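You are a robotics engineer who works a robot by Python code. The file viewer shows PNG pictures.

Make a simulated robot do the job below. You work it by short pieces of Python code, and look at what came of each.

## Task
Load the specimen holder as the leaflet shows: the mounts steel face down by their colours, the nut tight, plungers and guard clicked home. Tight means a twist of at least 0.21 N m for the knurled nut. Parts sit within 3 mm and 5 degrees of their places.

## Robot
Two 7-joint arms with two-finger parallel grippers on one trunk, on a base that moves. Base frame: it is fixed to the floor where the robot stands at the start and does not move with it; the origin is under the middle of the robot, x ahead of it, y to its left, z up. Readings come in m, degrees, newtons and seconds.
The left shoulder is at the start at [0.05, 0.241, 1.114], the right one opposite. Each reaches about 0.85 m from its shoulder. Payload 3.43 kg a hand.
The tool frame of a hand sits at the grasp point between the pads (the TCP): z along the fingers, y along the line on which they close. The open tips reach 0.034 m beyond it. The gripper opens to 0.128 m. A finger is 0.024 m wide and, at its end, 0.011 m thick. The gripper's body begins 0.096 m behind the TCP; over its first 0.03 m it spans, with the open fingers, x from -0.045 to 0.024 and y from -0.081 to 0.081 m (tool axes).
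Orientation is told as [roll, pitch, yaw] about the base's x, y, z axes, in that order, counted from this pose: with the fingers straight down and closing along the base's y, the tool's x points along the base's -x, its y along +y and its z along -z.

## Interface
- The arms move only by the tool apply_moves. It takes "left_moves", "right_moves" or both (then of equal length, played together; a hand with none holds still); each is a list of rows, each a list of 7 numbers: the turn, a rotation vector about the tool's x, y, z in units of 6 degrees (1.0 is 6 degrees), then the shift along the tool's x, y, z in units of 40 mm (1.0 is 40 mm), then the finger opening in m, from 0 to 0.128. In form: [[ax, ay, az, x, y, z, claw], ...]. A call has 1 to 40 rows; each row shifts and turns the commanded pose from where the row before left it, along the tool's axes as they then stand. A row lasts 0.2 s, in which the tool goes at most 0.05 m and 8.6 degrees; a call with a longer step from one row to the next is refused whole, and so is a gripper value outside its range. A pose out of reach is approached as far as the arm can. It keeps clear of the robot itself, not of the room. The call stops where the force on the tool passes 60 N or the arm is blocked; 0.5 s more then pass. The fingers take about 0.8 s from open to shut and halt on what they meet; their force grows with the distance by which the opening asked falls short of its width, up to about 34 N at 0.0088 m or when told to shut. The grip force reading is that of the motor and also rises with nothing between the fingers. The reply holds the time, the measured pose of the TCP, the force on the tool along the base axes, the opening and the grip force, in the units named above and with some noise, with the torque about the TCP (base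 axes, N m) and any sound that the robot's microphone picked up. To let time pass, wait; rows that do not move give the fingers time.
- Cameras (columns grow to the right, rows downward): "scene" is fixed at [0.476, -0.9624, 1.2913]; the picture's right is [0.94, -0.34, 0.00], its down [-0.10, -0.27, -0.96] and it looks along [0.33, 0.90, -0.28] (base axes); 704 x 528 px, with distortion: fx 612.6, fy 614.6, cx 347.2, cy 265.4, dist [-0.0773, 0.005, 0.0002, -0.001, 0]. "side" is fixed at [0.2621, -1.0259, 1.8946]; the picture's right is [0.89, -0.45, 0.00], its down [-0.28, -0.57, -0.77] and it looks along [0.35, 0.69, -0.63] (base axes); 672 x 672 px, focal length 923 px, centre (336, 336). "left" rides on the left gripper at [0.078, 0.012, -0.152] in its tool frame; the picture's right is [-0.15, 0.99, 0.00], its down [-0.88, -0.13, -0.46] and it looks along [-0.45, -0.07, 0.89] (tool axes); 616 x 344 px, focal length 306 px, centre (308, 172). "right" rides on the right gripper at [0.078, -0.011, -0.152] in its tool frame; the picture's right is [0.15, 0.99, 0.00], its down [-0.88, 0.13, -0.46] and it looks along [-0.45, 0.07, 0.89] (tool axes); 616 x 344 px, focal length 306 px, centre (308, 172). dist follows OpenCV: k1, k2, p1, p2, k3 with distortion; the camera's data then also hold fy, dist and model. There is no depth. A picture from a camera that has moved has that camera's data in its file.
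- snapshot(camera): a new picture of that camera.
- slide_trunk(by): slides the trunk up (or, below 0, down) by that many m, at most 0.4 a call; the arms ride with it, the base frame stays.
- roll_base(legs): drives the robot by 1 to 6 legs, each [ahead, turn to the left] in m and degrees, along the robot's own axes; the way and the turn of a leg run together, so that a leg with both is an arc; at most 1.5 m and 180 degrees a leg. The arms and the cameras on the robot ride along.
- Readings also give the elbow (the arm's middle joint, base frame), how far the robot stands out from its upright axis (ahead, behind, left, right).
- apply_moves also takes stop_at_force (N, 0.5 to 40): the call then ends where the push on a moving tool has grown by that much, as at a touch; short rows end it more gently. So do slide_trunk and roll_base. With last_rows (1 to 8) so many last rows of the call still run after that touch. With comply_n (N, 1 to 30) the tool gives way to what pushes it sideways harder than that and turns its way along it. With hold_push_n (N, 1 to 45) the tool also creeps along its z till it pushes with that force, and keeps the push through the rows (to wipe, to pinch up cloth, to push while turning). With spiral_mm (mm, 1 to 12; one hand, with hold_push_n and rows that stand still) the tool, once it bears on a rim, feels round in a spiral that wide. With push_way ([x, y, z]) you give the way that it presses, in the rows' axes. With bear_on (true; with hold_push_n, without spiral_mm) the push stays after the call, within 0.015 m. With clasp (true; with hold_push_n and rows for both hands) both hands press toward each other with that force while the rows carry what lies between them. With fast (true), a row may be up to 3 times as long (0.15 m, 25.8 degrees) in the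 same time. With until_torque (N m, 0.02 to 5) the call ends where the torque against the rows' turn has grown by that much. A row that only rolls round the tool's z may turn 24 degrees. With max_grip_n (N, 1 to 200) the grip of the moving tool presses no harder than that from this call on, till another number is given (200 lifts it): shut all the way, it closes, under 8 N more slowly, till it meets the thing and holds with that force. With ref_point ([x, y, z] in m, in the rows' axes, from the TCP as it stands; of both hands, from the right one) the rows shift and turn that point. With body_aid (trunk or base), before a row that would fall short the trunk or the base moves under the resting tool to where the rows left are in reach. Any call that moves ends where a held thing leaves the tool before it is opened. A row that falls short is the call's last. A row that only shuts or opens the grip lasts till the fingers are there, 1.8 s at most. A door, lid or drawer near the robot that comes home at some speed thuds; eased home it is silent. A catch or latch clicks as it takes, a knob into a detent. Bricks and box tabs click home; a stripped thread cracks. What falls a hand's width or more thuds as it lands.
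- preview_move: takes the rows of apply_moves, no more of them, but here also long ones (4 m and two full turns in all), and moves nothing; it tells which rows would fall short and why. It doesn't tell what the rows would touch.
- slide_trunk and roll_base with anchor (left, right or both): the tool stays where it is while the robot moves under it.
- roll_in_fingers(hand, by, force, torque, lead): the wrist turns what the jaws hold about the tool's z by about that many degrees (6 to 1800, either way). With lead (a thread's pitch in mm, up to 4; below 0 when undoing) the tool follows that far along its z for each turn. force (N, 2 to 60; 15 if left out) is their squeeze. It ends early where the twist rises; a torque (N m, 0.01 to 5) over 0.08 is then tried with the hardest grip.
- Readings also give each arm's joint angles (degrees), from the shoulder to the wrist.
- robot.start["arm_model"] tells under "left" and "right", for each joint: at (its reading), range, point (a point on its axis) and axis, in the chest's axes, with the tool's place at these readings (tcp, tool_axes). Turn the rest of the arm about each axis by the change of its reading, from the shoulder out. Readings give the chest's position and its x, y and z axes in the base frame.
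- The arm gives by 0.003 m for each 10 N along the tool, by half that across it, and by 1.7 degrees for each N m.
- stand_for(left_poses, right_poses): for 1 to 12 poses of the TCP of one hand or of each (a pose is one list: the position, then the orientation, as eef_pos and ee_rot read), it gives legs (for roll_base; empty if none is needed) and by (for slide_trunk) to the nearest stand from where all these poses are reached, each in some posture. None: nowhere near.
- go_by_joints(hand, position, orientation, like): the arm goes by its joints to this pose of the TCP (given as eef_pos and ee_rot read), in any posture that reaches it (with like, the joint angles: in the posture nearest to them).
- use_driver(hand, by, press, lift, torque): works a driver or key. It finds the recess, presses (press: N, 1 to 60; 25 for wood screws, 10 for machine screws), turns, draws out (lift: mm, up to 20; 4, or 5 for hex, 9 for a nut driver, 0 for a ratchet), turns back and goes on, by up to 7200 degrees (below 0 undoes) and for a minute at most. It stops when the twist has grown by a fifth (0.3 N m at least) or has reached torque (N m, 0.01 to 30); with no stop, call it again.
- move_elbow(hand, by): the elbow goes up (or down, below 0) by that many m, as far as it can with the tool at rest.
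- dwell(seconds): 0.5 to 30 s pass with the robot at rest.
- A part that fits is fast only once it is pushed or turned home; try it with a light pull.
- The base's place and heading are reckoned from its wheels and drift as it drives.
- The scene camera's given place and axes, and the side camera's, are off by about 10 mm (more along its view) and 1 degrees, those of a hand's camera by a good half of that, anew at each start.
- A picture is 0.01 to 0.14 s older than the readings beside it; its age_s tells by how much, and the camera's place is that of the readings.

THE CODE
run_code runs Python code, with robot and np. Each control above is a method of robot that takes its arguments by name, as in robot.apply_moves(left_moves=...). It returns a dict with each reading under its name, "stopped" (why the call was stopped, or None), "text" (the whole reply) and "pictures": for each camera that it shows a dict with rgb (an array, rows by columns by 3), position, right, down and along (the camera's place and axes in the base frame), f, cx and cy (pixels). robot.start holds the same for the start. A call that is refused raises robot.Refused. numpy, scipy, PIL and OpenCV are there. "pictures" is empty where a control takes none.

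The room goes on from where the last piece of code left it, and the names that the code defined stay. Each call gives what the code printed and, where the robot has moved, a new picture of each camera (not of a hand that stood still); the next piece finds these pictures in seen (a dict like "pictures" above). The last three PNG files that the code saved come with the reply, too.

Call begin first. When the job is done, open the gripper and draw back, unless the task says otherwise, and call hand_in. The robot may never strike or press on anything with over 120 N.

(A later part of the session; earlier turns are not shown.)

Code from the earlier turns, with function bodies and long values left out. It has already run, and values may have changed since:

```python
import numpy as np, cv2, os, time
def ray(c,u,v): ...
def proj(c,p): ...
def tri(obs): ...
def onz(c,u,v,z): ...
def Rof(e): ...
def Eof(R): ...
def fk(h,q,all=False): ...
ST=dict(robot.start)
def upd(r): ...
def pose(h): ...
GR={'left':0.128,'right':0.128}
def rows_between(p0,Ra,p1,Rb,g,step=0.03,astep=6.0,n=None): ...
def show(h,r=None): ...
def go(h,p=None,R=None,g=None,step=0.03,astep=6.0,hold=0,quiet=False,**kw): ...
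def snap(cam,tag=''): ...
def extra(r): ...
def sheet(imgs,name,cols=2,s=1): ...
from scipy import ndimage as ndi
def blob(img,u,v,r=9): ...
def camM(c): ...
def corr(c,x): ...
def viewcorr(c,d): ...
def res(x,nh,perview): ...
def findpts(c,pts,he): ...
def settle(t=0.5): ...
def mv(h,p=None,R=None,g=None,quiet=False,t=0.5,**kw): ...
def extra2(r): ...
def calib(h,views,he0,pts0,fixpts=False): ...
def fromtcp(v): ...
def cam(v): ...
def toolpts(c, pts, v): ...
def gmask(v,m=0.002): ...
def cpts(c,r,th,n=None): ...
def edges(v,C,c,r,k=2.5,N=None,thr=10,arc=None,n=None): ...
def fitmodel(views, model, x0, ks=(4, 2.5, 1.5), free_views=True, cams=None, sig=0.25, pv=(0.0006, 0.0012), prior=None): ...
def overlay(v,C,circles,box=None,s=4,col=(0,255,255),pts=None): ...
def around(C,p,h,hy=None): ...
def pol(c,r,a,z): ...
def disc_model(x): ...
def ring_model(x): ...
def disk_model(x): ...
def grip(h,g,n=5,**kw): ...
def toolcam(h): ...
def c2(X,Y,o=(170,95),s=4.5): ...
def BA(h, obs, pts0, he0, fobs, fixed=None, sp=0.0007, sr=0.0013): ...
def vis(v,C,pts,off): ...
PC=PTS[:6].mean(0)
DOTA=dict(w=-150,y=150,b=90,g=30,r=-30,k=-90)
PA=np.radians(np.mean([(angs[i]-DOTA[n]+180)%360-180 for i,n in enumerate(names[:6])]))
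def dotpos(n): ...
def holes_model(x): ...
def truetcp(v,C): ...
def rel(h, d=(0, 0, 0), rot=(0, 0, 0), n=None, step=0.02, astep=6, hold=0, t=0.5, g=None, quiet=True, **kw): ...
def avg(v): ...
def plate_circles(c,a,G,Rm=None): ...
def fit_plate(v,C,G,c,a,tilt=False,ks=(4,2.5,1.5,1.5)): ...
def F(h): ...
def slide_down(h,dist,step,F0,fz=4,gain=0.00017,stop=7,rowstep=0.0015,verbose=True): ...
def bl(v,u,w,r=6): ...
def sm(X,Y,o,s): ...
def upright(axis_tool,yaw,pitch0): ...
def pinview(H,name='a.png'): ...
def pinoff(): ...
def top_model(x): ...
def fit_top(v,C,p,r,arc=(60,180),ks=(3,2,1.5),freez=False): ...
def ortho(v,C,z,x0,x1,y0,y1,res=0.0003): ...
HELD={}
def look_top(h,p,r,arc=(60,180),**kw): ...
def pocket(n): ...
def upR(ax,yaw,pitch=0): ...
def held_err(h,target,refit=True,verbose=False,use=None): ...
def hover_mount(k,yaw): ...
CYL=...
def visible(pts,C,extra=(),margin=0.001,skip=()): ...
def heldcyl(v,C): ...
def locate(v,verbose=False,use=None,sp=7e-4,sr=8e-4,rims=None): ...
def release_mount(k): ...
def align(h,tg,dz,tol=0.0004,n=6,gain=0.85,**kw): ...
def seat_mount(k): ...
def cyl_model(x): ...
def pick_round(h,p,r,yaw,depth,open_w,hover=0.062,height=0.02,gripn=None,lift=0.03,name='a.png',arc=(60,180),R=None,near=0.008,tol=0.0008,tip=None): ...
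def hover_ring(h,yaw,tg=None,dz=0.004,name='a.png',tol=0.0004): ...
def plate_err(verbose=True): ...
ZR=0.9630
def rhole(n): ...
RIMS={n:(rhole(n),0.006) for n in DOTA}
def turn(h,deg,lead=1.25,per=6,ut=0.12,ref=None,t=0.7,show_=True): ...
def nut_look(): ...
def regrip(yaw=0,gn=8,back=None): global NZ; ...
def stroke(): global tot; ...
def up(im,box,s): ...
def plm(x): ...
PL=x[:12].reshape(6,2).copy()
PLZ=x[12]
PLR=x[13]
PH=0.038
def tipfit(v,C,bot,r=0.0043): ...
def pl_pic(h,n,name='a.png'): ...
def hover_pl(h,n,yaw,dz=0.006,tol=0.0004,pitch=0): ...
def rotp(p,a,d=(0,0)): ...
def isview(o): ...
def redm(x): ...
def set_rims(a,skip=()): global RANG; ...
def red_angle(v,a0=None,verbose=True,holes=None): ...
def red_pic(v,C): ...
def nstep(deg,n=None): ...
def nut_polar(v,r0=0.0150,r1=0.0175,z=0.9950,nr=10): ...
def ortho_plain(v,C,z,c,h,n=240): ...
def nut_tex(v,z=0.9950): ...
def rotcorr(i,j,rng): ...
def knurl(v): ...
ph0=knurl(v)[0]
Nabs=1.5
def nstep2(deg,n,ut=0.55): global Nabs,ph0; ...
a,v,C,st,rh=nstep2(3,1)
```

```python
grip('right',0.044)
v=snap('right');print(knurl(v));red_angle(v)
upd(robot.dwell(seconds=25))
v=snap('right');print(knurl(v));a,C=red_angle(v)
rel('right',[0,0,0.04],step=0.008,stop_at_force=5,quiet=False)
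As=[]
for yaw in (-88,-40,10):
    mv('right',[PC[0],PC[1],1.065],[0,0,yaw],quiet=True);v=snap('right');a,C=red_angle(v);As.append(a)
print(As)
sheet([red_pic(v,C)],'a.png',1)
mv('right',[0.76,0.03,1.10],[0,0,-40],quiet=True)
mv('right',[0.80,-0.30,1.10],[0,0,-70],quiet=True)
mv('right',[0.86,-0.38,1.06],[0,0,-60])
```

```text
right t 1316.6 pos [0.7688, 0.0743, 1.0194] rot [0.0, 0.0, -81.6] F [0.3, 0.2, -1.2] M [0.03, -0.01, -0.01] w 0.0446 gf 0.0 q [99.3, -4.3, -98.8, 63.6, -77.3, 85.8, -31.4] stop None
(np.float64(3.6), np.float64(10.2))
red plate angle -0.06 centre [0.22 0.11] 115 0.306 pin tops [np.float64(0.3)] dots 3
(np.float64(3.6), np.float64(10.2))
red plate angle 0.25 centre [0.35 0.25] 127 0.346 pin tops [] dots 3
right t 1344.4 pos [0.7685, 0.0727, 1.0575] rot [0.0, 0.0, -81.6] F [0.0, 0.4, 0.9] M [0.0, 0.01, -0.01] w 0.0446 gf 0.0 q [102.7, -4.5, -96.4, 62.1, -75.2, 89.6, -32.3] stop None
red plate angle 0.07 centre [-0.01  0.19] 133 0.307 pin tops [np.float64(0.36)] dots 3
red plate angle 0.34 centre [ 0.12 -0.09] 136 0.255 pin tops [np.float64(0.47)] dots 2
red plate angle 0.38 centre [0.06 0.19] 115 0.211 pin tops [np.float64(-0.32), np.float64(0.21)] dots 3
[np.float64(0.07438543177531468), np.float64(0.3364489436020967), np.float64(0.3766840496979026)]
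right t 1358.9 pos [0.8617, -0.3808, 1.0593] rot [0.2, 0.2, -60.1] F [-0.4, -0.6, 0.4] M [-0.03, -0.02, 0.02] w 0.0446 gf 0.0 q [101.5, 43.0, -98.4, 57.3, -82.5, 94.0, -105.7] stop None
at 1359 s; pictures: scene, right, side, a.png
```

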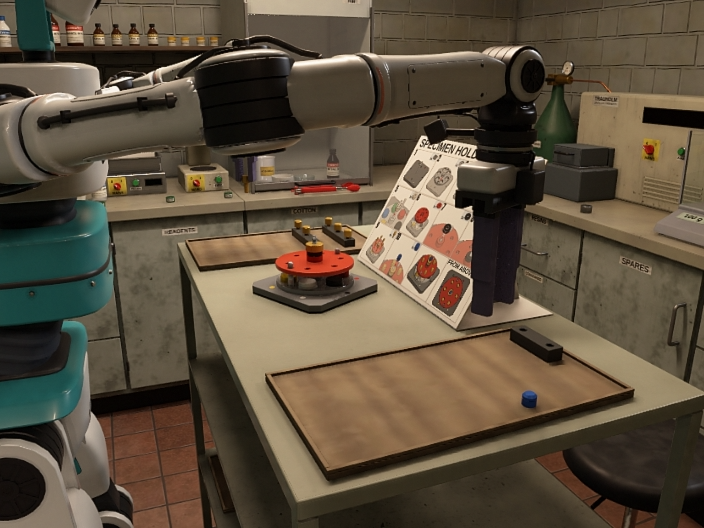

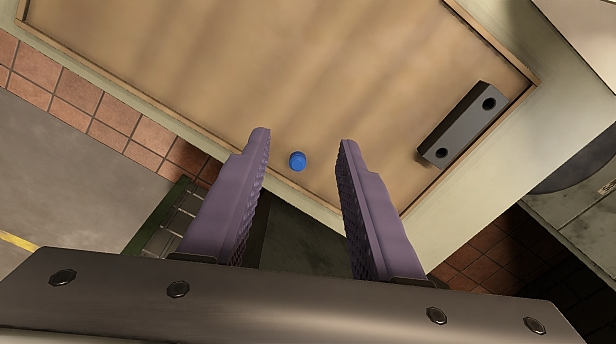

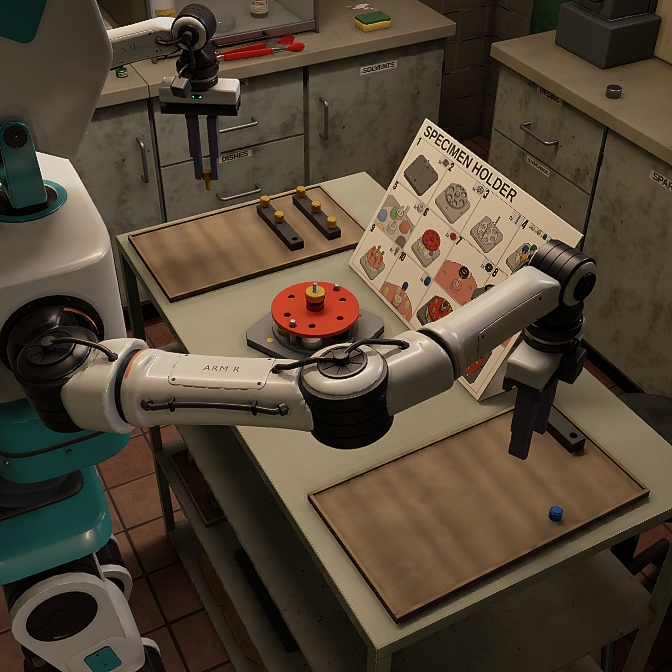

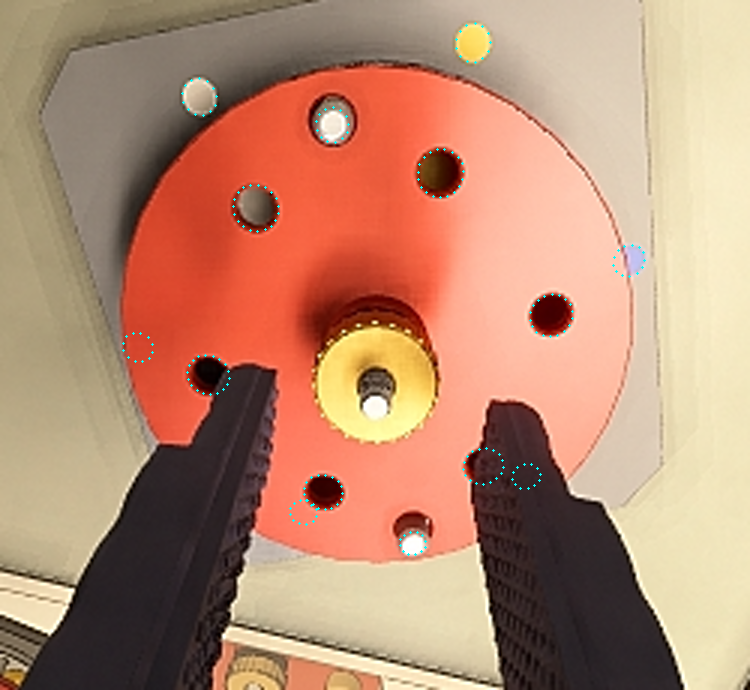

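```python
RA=PA+np.radians(0.25);RC=np.r_[PC[:2]+[0.0001,0.0001],ZR];set_rims(0.25)
print(hover_pl('left','r',88.4))
pl_pic('left','r')
```

```text
dots 7 target-bottom mm [  4.88   0.09 -64.47] refit shift [ 0.58  0.26 -0.  ] axis [ 0.0014  0.0028 -1.    ]
dots 7 target-bottom mm [ -0.94   0.11 -15.49] refit shift [0.44 0.49 0.  ] axis [ 0.0009  0.0028 -1.    ]
dots 6 target-bottom mm [-0.39 -0.27 -7.08] refit shift [ 0.35  0.34 -0.  ] axis [ 0.0015  0.0027 -1.    ]
dots 6 target-bottom mm [-0.5  -0.23 -4.8 ] refit shift [ 0.24  0.16 -0.  ] axis [ 0.001   0.0028 -1.    ]
dots 6 target-bottom mm [ 0.68  0.31 -5.89] refit shift [ 0.22  0.04 -0.  ] axis [ 0.0005  0.003  -1.    ]
dots 6 target-bottom mm [-0.14  0.38 -6.65] refit shift [ 0.34  0.08 -0.  ] axis [ 0.0008  0.0027 -1.    ]
dots 6 target-bottom mm [-0.23  0.31 -5.84] refit shift [ 0.22  0.14 -0.  ] axis [ 0.0017  0.0024 -1.    ]
True
  locate [('r', 13), ('k', 24), ('rimw', 31), ('rimy', 27), ('rimb', 21), ('rimk', 22)] shift [-0.93  0.39  1.43] med 0.26
dots 6 target-bottom mm [-0.19  0.28 -5.82] refit shift [ 0.28  0.22 -0.  ] axis [ 0.0017  0.0024 -1.    ]
left t 1375.9 pos [0.818, 0.0717, 1.0295] rot [0.1, -0.1, 88.1] F [0.2, 0.3, -0.3] M [0.02, -0.01, -0.01] w 0.0178 gf 34.2 q [91.7, 15.0, -86.2, 70.6, -89.8, 94.7, -36.6] stop None
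tip fit - model (tool mm) [ 0.8   0.37 -1.  ] 7 0.059
at 1376 s; pictures: scene, left, side, a.png
```

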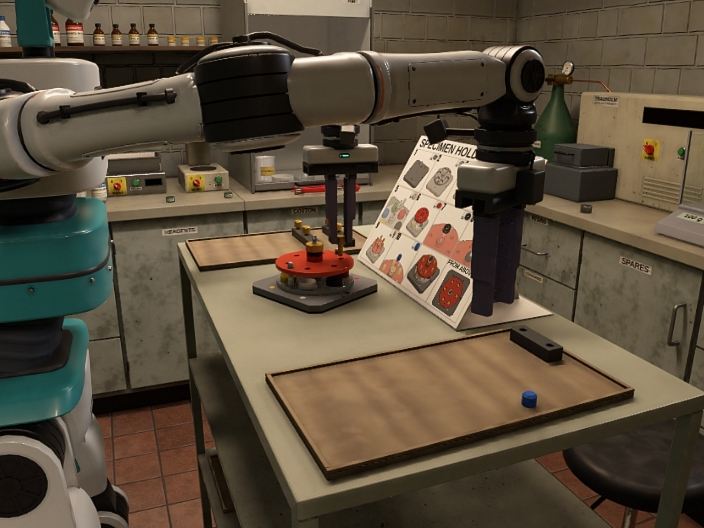

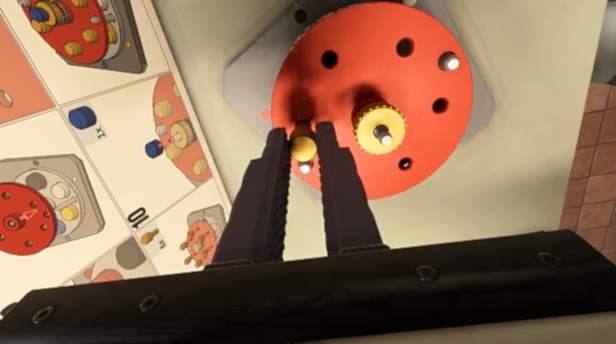

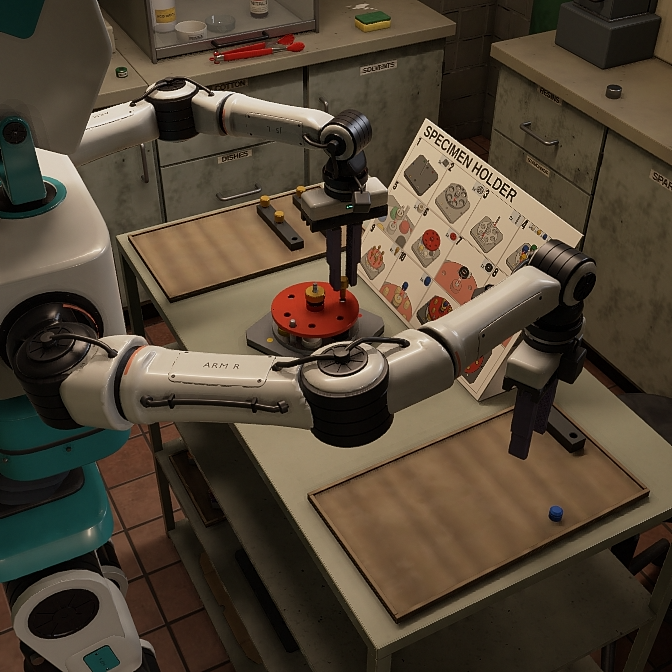

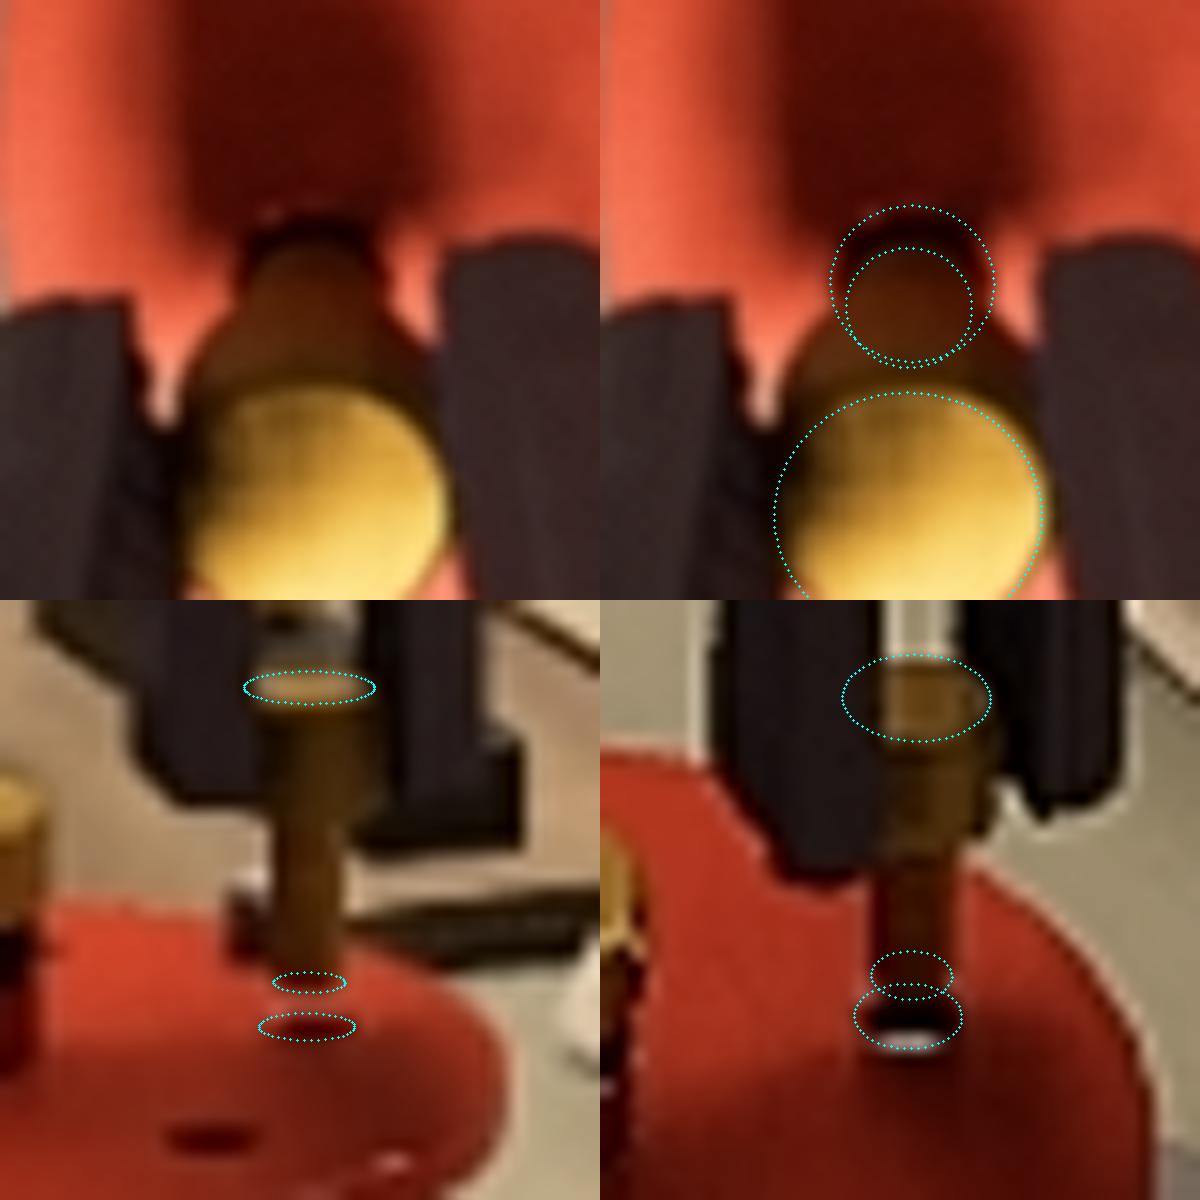

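```python
rel('left',[0,0.0007,-0.002],step=0.001,t=1.0);F0=F('left');print(F0)
hit=slide_down('left',0.030,0.003,F0,fz=4,stop=6)
print(hit);pl_pic('left','r')
```

```text
[ 0.1  0.  -0.8]
0.003 [0.8181, 0.0734, 1.0242] [-0.2 -0.7  0.5] [0.02, -0.03, -0.01] 0.0178
0.006 [0.8168, 0.0732, 1.0223] [ 1.4 -0.9  0.9] [-0.03, -0.03, 0.01] 0.0178
0.009 [0.8188, 0.0729, 1.0185] [-0.2  0.4 -0.6] [0.02, 0.0, 0.0] 0.0178
0.012 [0.8189, 0.0732, 1.0148] [-0.2 -0.5  1.1] [0.0, 0.03, -0.02] 0.0178
0.015 [0.8182, 0.074, 1.0124] [-0.4 -0.4 -0.1] [0.0, -0.02, 0.01] 0.0178
0.018 [0.8195, 0.0734, 1.0093] [-0.1 -0.5  0.7] [-0.01, 0.0, 0.02] 0.0178
0.021 [0.8181, 0.0722, 1.0048] [ 0.3 -0.3  0.9] [0.01, -0.01, 0.02] 0.0178
0.024 [0.8174, 0.0732, 1.0026] [ 0.5  0.  -0.1] [-0.03, 0.01, -0.01] 0.0178
   >> heard: snap
0.027 [0.8186, 0.0725, 1.0011] [ 0.1 -0.9  2.9] [-0.05, -0.02, 0.0] 0.0178
0.03 [0.8186, 0.0725, 1.001] [-0.6 -0.2  8.5] [0.0, 0.06, -0.03] 0.0178
True
  locate [('r', 12), ('k', 27), ('rimw', 37), ('rimy', 24), ('rimb', 21), ('rimk', 27)] shift [-0.85  0.16  2.03] med 0.38
dots 6 target-bottom mm [-0.21 -0.26 22.3 ] refit shift [ 0.56  0.11 -0.  ] axis [ 0.0026  0.0024 -1.    ]
left t 1392.7 pos [0.8186, 0.0725, 1.001] rot [0.0, -0.1, 88.2] F [-0.5, -0.2, 7.7] M [0.0, 0.06, -0.03] w 0.0178 gf 34.6 q [89.1, 15.3, -87.5, 71.0, -91.5, 92.0, -36.5] stop None
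at 1393 s; pictures: scene, left, side, a.png
```

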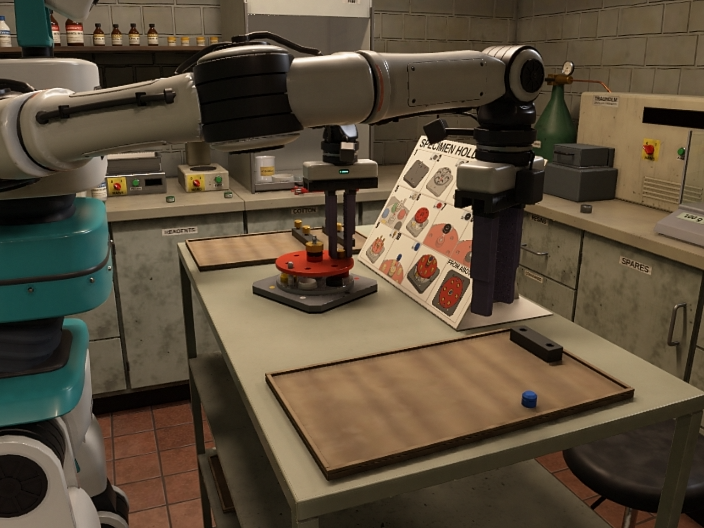

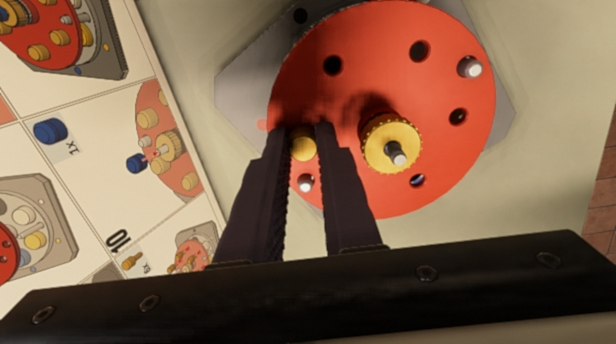

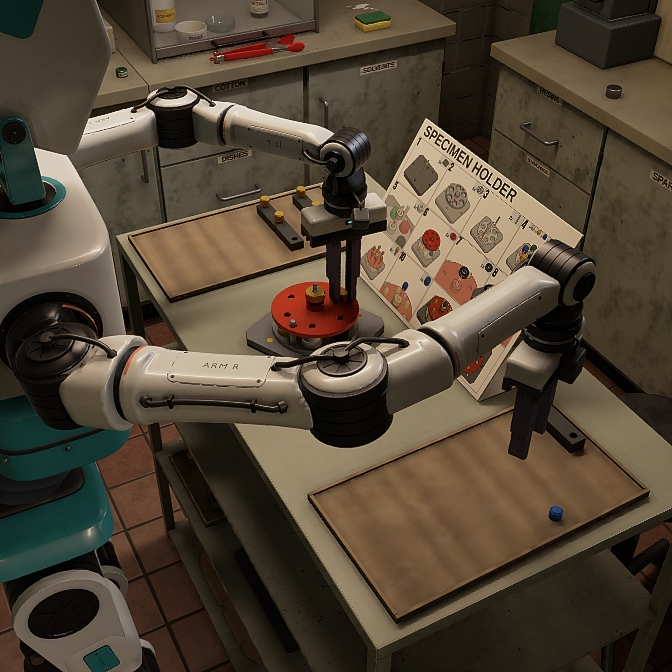

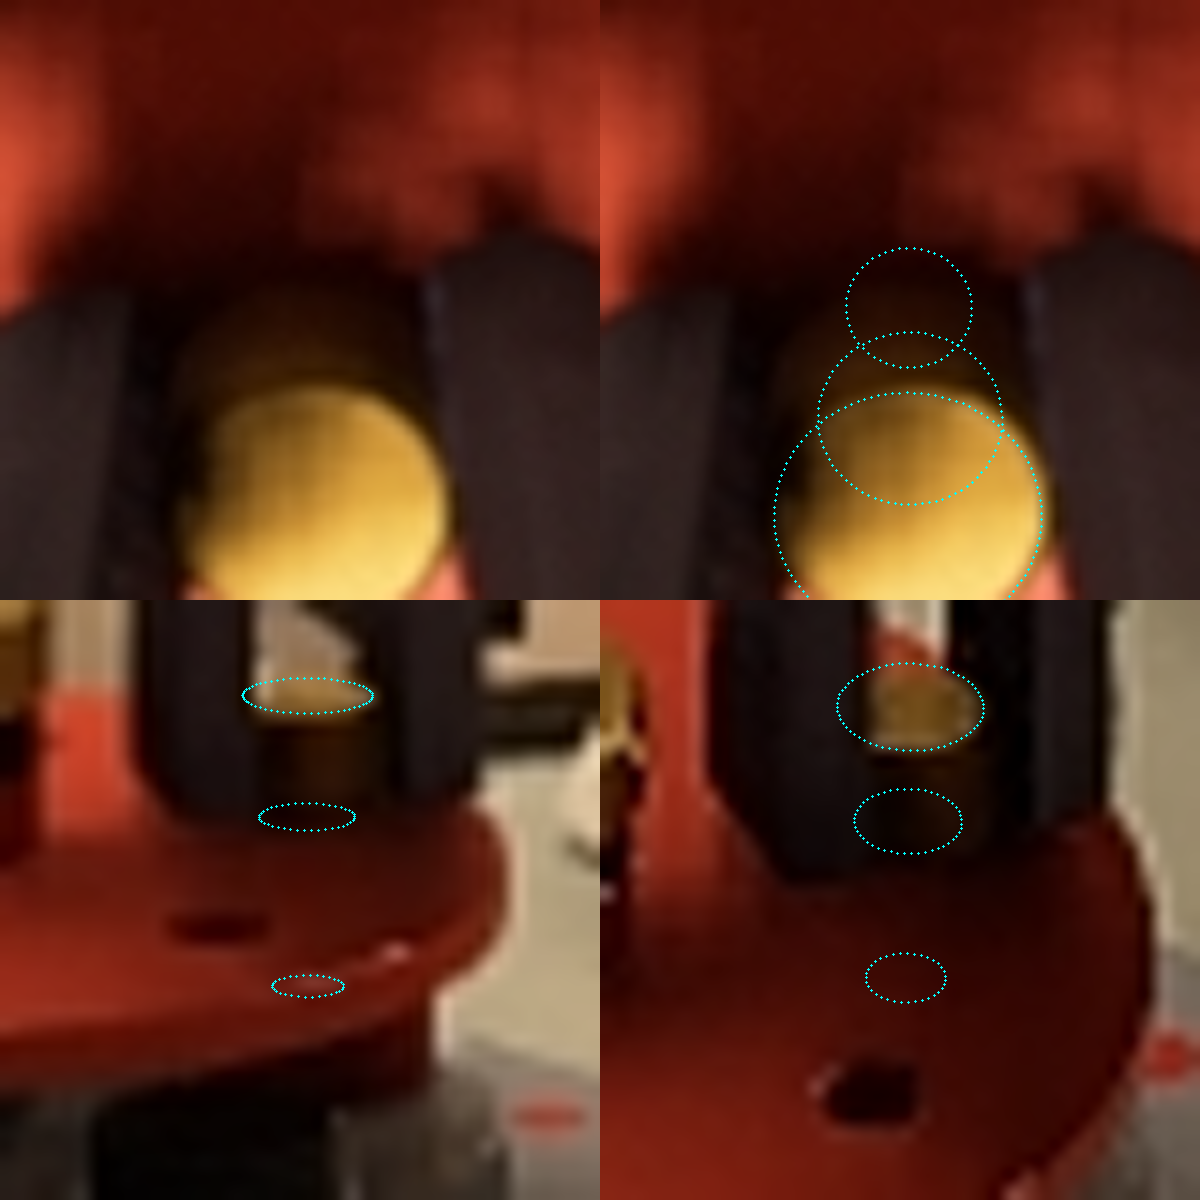

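```python
def light_pull(h,F0,lim=2.0):
    for i in range(8):
        rel(h,[0,0,0.001],step=0.001,t=0.8);f=F(h)-F0;print('  pull',ST[h+'_eef_pos'][2],np.round(f,1))
        if f[2]<-lim: return True
    return False
def release_pl(h,n):
    grip(h,0.024);HELD.pop(h,None);RIMS.pop(n,None);CYL['p'+n]=(rhole(n)[:2],0.0092,0.963,0.9785)
    r=rel(h,[0,0,0.045],step=0.006,stop_at_force=4);assert not r['stopped']
    v=snap(h);C,_=locate(v);x,info=fit_top(v,C,np.r_[rhole(n)[:2],0.9775],PLR,arc=(0,180));print('top',x,np.round((x-rhole(n))*1000,1),info['n'],info['med'])
    s=snap('scene');Cs=cam(s)
    cs=[(np.r_[rhole(k)[:2],0.9775],PLR,None) for k in DOTA if 'p'+k in CYL]
    sheet([overlay(v,C,cs,around(C,np.r_[PC[:2],ZR],115,100),3),overlay(s,Cs,cs,around(Cs,np.r_[PC[:2],ZR],50,32),10)],'b.png',2)
ok=light_pull('left',F0);print('holds',ok)
if ok:
    rel('left',[0,0,-0.002],step=0.001,quiet=False)
    release_pl('left','r')
```

```text
pull 1.0011 [-0.6 -0.5  7.2]
  pull 1.0011 [ 0.1 -0.9  4.9]
  pull 1.0011 [-0.1  0.2  3.3]
  pull 1.0011 [-0.1  0.1  1.4]
  pull 1.0012 [-0.8  0.3 -1.9]
  pull 1.0012 [-1.8 -0.1 -4.9]
holds True
left t 1401.1 pos [0.8187, 0.0726, 1.0011] rot [0.2, -0.1, 88.1] F [-1.7, 0.6, -0.6] M [0.01, -0.01, -0.02] w 0.0178 gf 34.2 q [89.2, 15.4, -87.5, 71.1, -91.5, 92.1, -36.5] stop None
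left t 1403.4 pos [0.8186, 0.0725, 1.0011] rot [0.1, -0.1, 88.6] F [-1.4, -0.7, 0.6] M [0.0, 0.0, 0.03] w 0.0246 gf 0.1 q [89.2, 15.4, -87.5, 71.1, -91.5, 92.1, -36.0] stop None
top [0.8177 0.0734 0.9775] [ 0.1  0.2 14.5] 45 0.118
at 1406 s; pictures: scene, left, side, b.png
```

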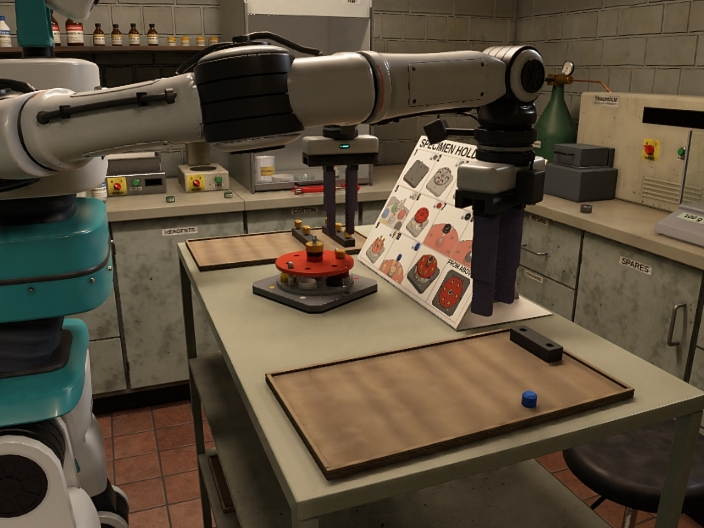

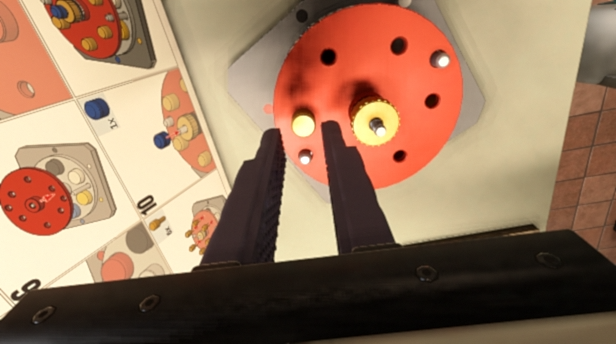

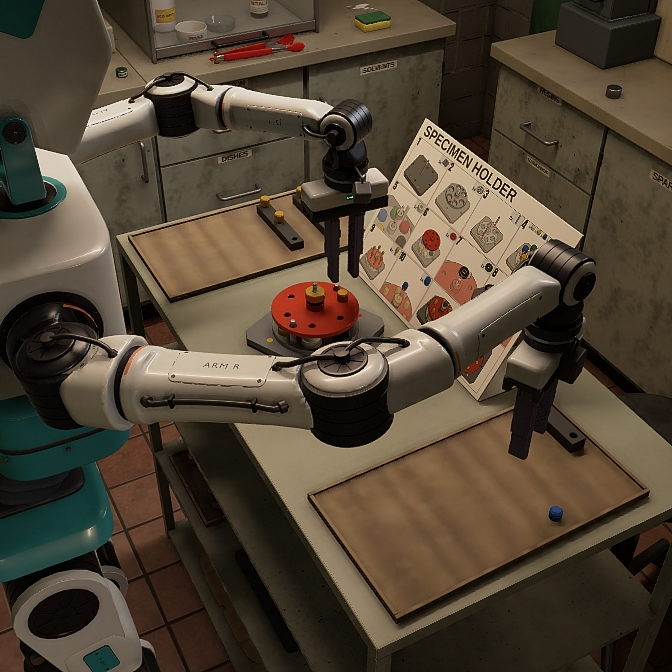

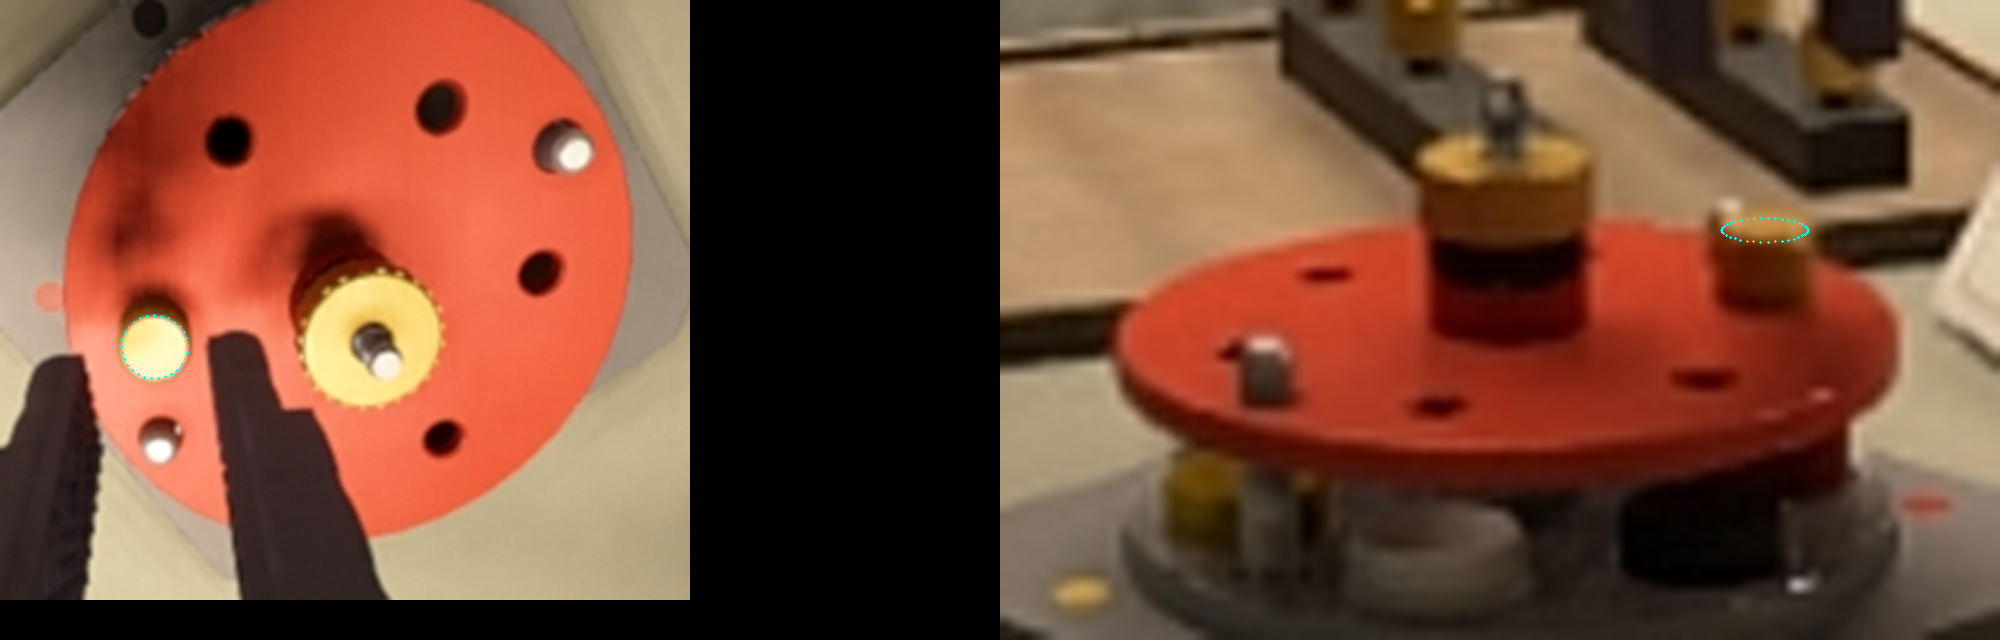

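```python
def fetch_pl(i,yaw,pitch=0):
    cur=pose('left')[0];R=Rof([0,pitch,yaw])
    mv('left',[cur[0],cur[1],1.09],None,quiet=True)
    p=np.r_[PL[i],PLZ]
    mv('left',[p[0]-0.04,p[1],1.08],R,g=0.032,quiet=True,astep=7)
    H=pick_round('left',p,PLR,yaw,0.0105,0.032,height=PH,arc=(0,180),lift=0.04,R=R,name='c.png')
    assert H is not None and 0.016<ST['left_grip_width']<0.0195
    print(H);return H
fetch_pl(1,90)
print(hover_pl('left','y',88.4))
pl_pic('left','y')
```

```text
hover [0.8394 0.389  0.9504] 0.252 [ -1.8   0.9 -36.1]
near [0.8387 0.3887 0.9504] 0.193 [ -0.3   0.2 -17.4]
down [0.8387 0.3904 0.9504] 0.307 [-1.3  0.7 -0.8]
left t 1419.8 pos [0.8396, 0.3901, 0.9767] rot [-0.2, -0.2, 90.0] F [-0.4, -0.4, 0.1] M [-0.01, 0.07, -0.03] w 0.0179 gf 33.1 q [85.0, 48.1, -84.2, 66.8, -94.1, 90.6, -71.7] stop None
gripped [0.8401 0.3903 0.9504] 0.149 [-0.5 -0.2 26.4]
left t 1422.7 pos [0.8372, 0.389, 1.0167] rot [-0.3, -0.2, 90.0] F [-0.3, -0.5, 0.1] M [-0.03, 0.02, 0.03] w 0.0174 gf 34.4 q [88.9, 48.4, -84.1, 67.2, -92.9, 94.3, -71.6] stop None
lifted 0.255 [-0.6  0.4 26.4]
{'o': array([-0.0006,  0.0004,  0.0264]), 'ax': array([0.0037, 0.0032, 1.    ]), 'r': np.float64(0.008103488980873558), 'height': 0.038}
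dots 7 target-bottom mm [ -0.6   -0.35 -63.71] refit shift [ 0.73 -0.43  0.  ] axis [-0.0033 -0.0046 -1.    ]
dots 7 target-bottom mm [ -0.53   1.06 -16.17] refit shift [ 0.65 -0.36 -0.  ] axis [-0.0012  0.0021 -1.    ]
dots 6 target-bottom mm [ 0.91 -0.55 -5.9 ] refit shift [ 0.67 -0.29 -0.  ] axis [-0.0014  0.0019 -1.    ]
dots 6 target-bottom mm [-0.19 -0.23 -6.03] refit shift [ 0.69 -0.3  -0.  ] axis [-0.0011  0.0019 -1.    ]
True
  locate [('w', 24), ('y', 23), ('k', 12), ('rimw', 33), ('rimg', 18), ('rimk', 32)] shift [-1.03 -0.36  1.4 ] med 0.25
dots 6 target-bottom mm [-0.19 -0.23 -6.05] refit shift [ 0.66 -0.29 -0.  ] axis [-0.0011  0.0019 -1.    ]
left t 1434.0 pos [0.7198, 0.0747, 1.032] rot [-0.1, -0.3, 88.6] F [0.2, -0.2, -0.3] M [-0.05, 0.02, -0.01] w 0.0174 gf 33.5 q [92.4, 24.5, -85.7, 98.7, -87.3, 95.2, -17.4] stop None
tip fit - model (tool mm) [ 0.87  0.08 -1.01] 7 0.08
at 1434 s; pictures: scene, left, side, c.png, a.png
```

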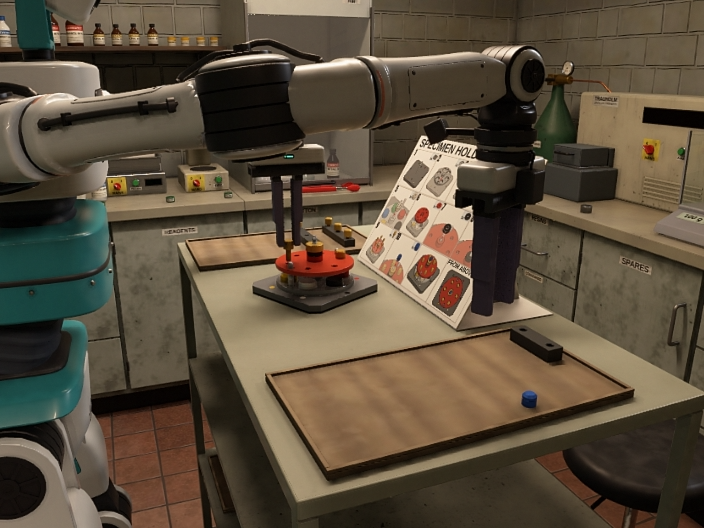

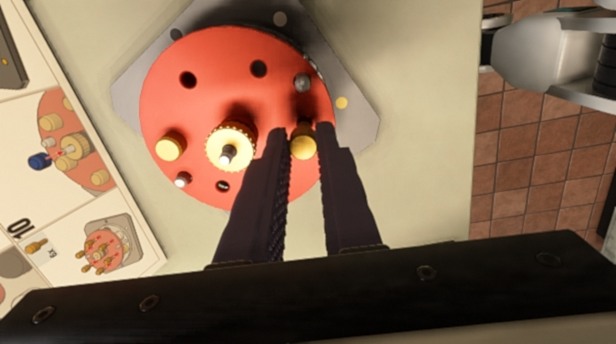

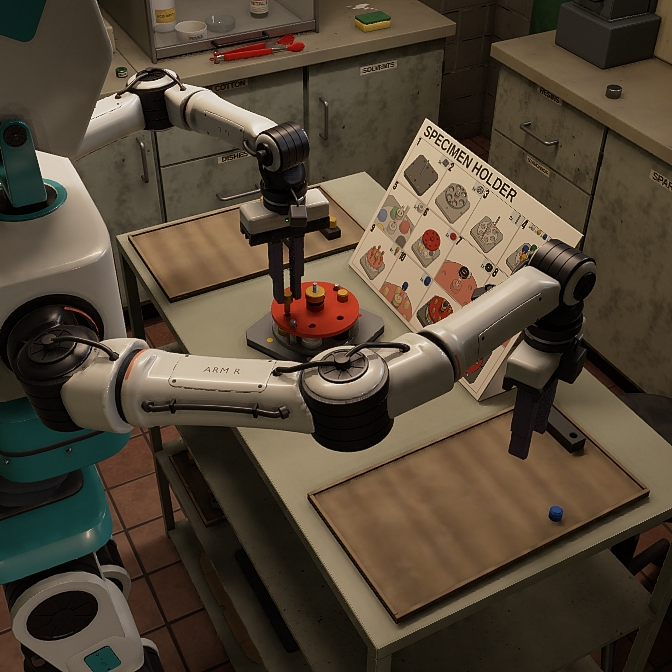

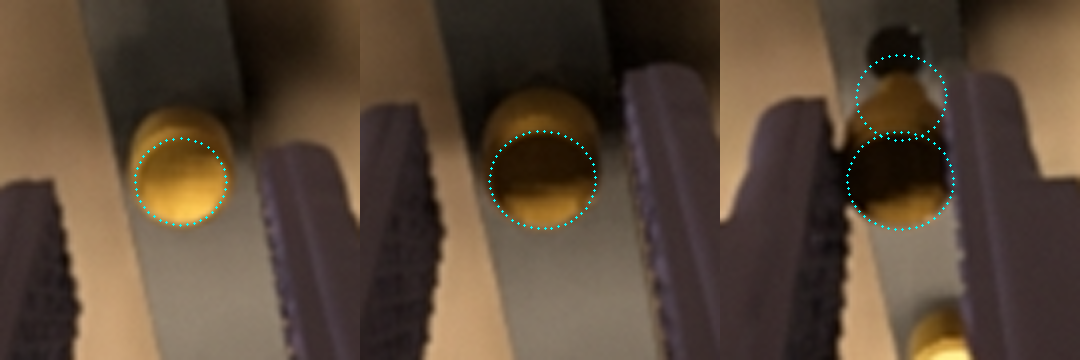

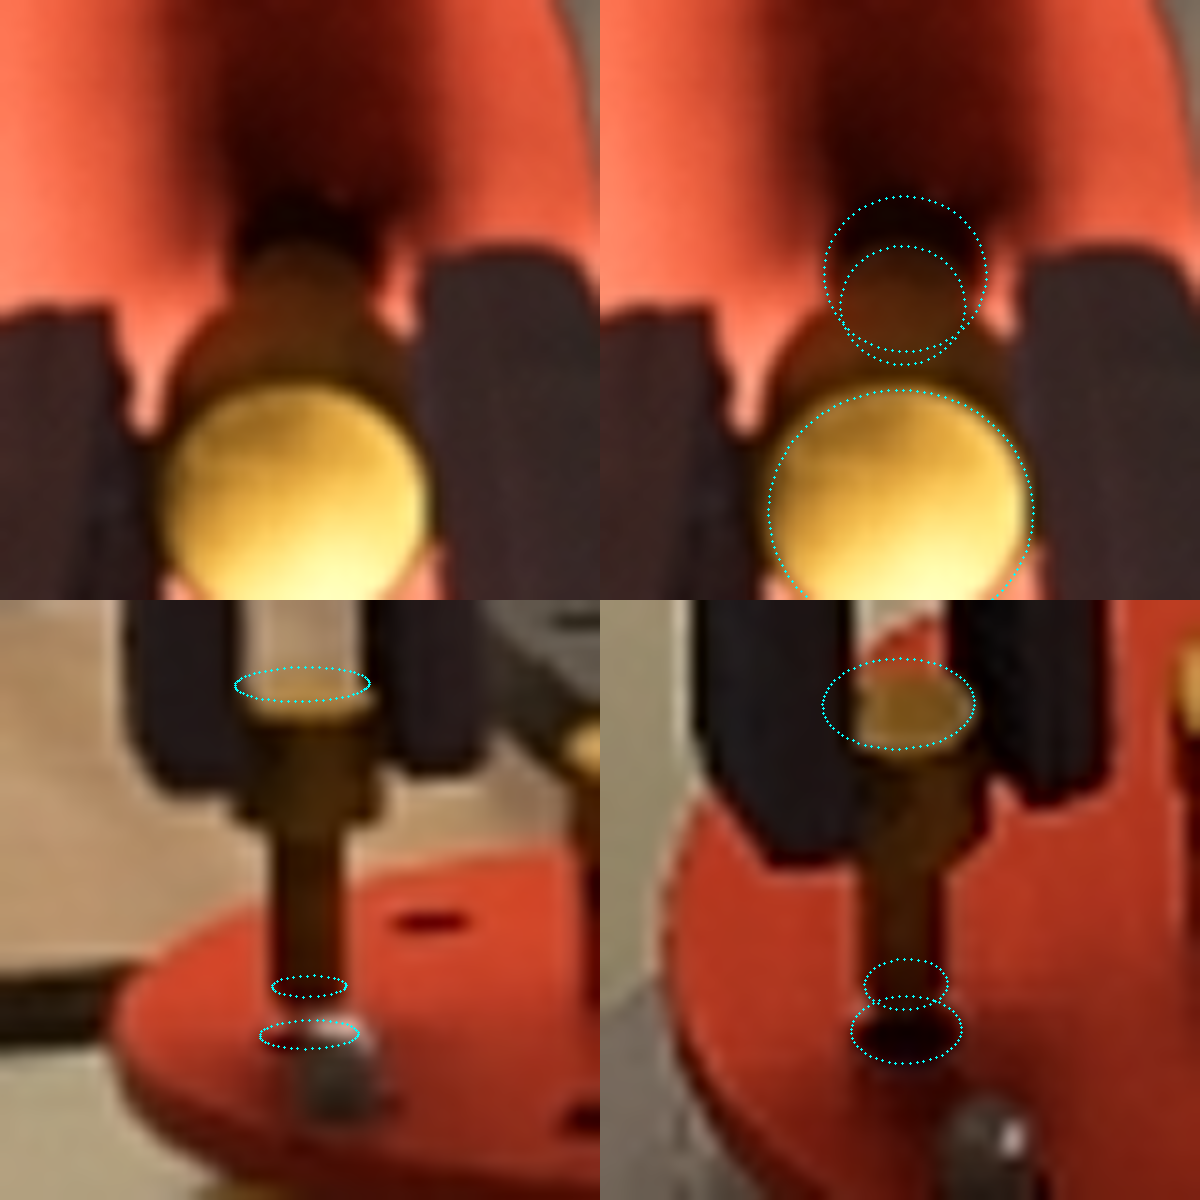

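```python
def seat_pl(h,n,corr=0.0004):
    R=pose(h)[1];d=-R[:,0]*corr
    rel(h,[d[0],d[1],-0.002],step=0.001,t=1.0);F0=F(h);z0=ST[h+'_eef_pos'][2];snapped=False
    for i in range(16):
        f=F(h)-F0;lat=np.where(np.abs(f[:2])>1.2,f[:2]*0.00017,0);dn=z0-ST[h+'_eef_pos'][2]
        r=rel(h,[lat[0],lat[1],-0.003 if dn<0.023 else -0.002],step=0.0015,stop_at_force=7,t=0.7);f=F(h)-F0
        snapped|=('snap' in r['text'] or 'snap' in ST['text'] or 'click' in r['text'])
        print(round((z0-ST[h+'_eef_pos'][2])*1000,1),ST[h+'_eef_pos'],np.round(f,1),ST[h+'_grip_width'])
        if f[2]>(4 if snapped or dn<0.020 else 9) or r['stopped']: break
    print('snapped',snapped)
    if not snapped: pl_pic(h,n);return False
    ok=light_pull(h,F0,lim=1.8);print('holds',ok)
    if not ok: pl_pic(h,n);return False
    rel(h,[0,0,-0.0015],step=0.001)
    release_pl(h,n);return True
seat_pl('left','y')
```

```text
2.1 [0.7188, 0.0756, 1.0258] [0.4 0.9 2.3] 0.0174
4.4 [0.7195, 0.075, 1.0235] [-0.5 -1.   1.9] 0.0174
7.3 [0.7189, 0.0756, 1.0206] [-1.9 -1.2  0.3] 0.0174
11.5 [0.7197, 0.0753, 1.0164] [0.6 1.  0.5] 0.0174
13.9 [0.7192, 0.0747, 1.014] [2.  0.7 0.3] 0.0174
16.1 [0.7186, 0.0757, 1.0118] [-0.6  0.8  1. ] 0.0174
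18.5 [0.7191, 0.0744, 1.0094] [-0.9  0.9  1. ] 0.0174
21.9 [0.719, 0.0749, 1.006] [-2.   0.3  1.2] 0.0174
   >> heard: snap
22.8 [0.7182, 0.0753, 1.0051] [-2.7  0.2  5.6] 0.0174
snapped True
  pull 1.0051 [-0.9  0.8  2.8]
  pull 1.0051 [-1.5  0.4  1.4]
  pull 1.0051 [-2.1  2.3  2.2]
  pull 1.0052 [ 1.   0.7 -1.7]
  pull 1.0052 [ 0.8 -0.5 -5.6]
holds True
left t 1459.2 pos [0.7184, 0.075, 1.0051] rot [0.2, -0.3, 88.7] F [-0.2, 1.1, -0.6] M [-0.02, 0.01, -0.01] w 0.0245 gf 0.1 q [89.9, 24.6, -88.3, 99.0, -89.9, 92.0, -17.3] stop None
top [0.7183 0.0754 0.9775] [ 0.3 -0.1 14.5] 44 0.074
at 1463 s; pictures: scene, left, side, b.png
```

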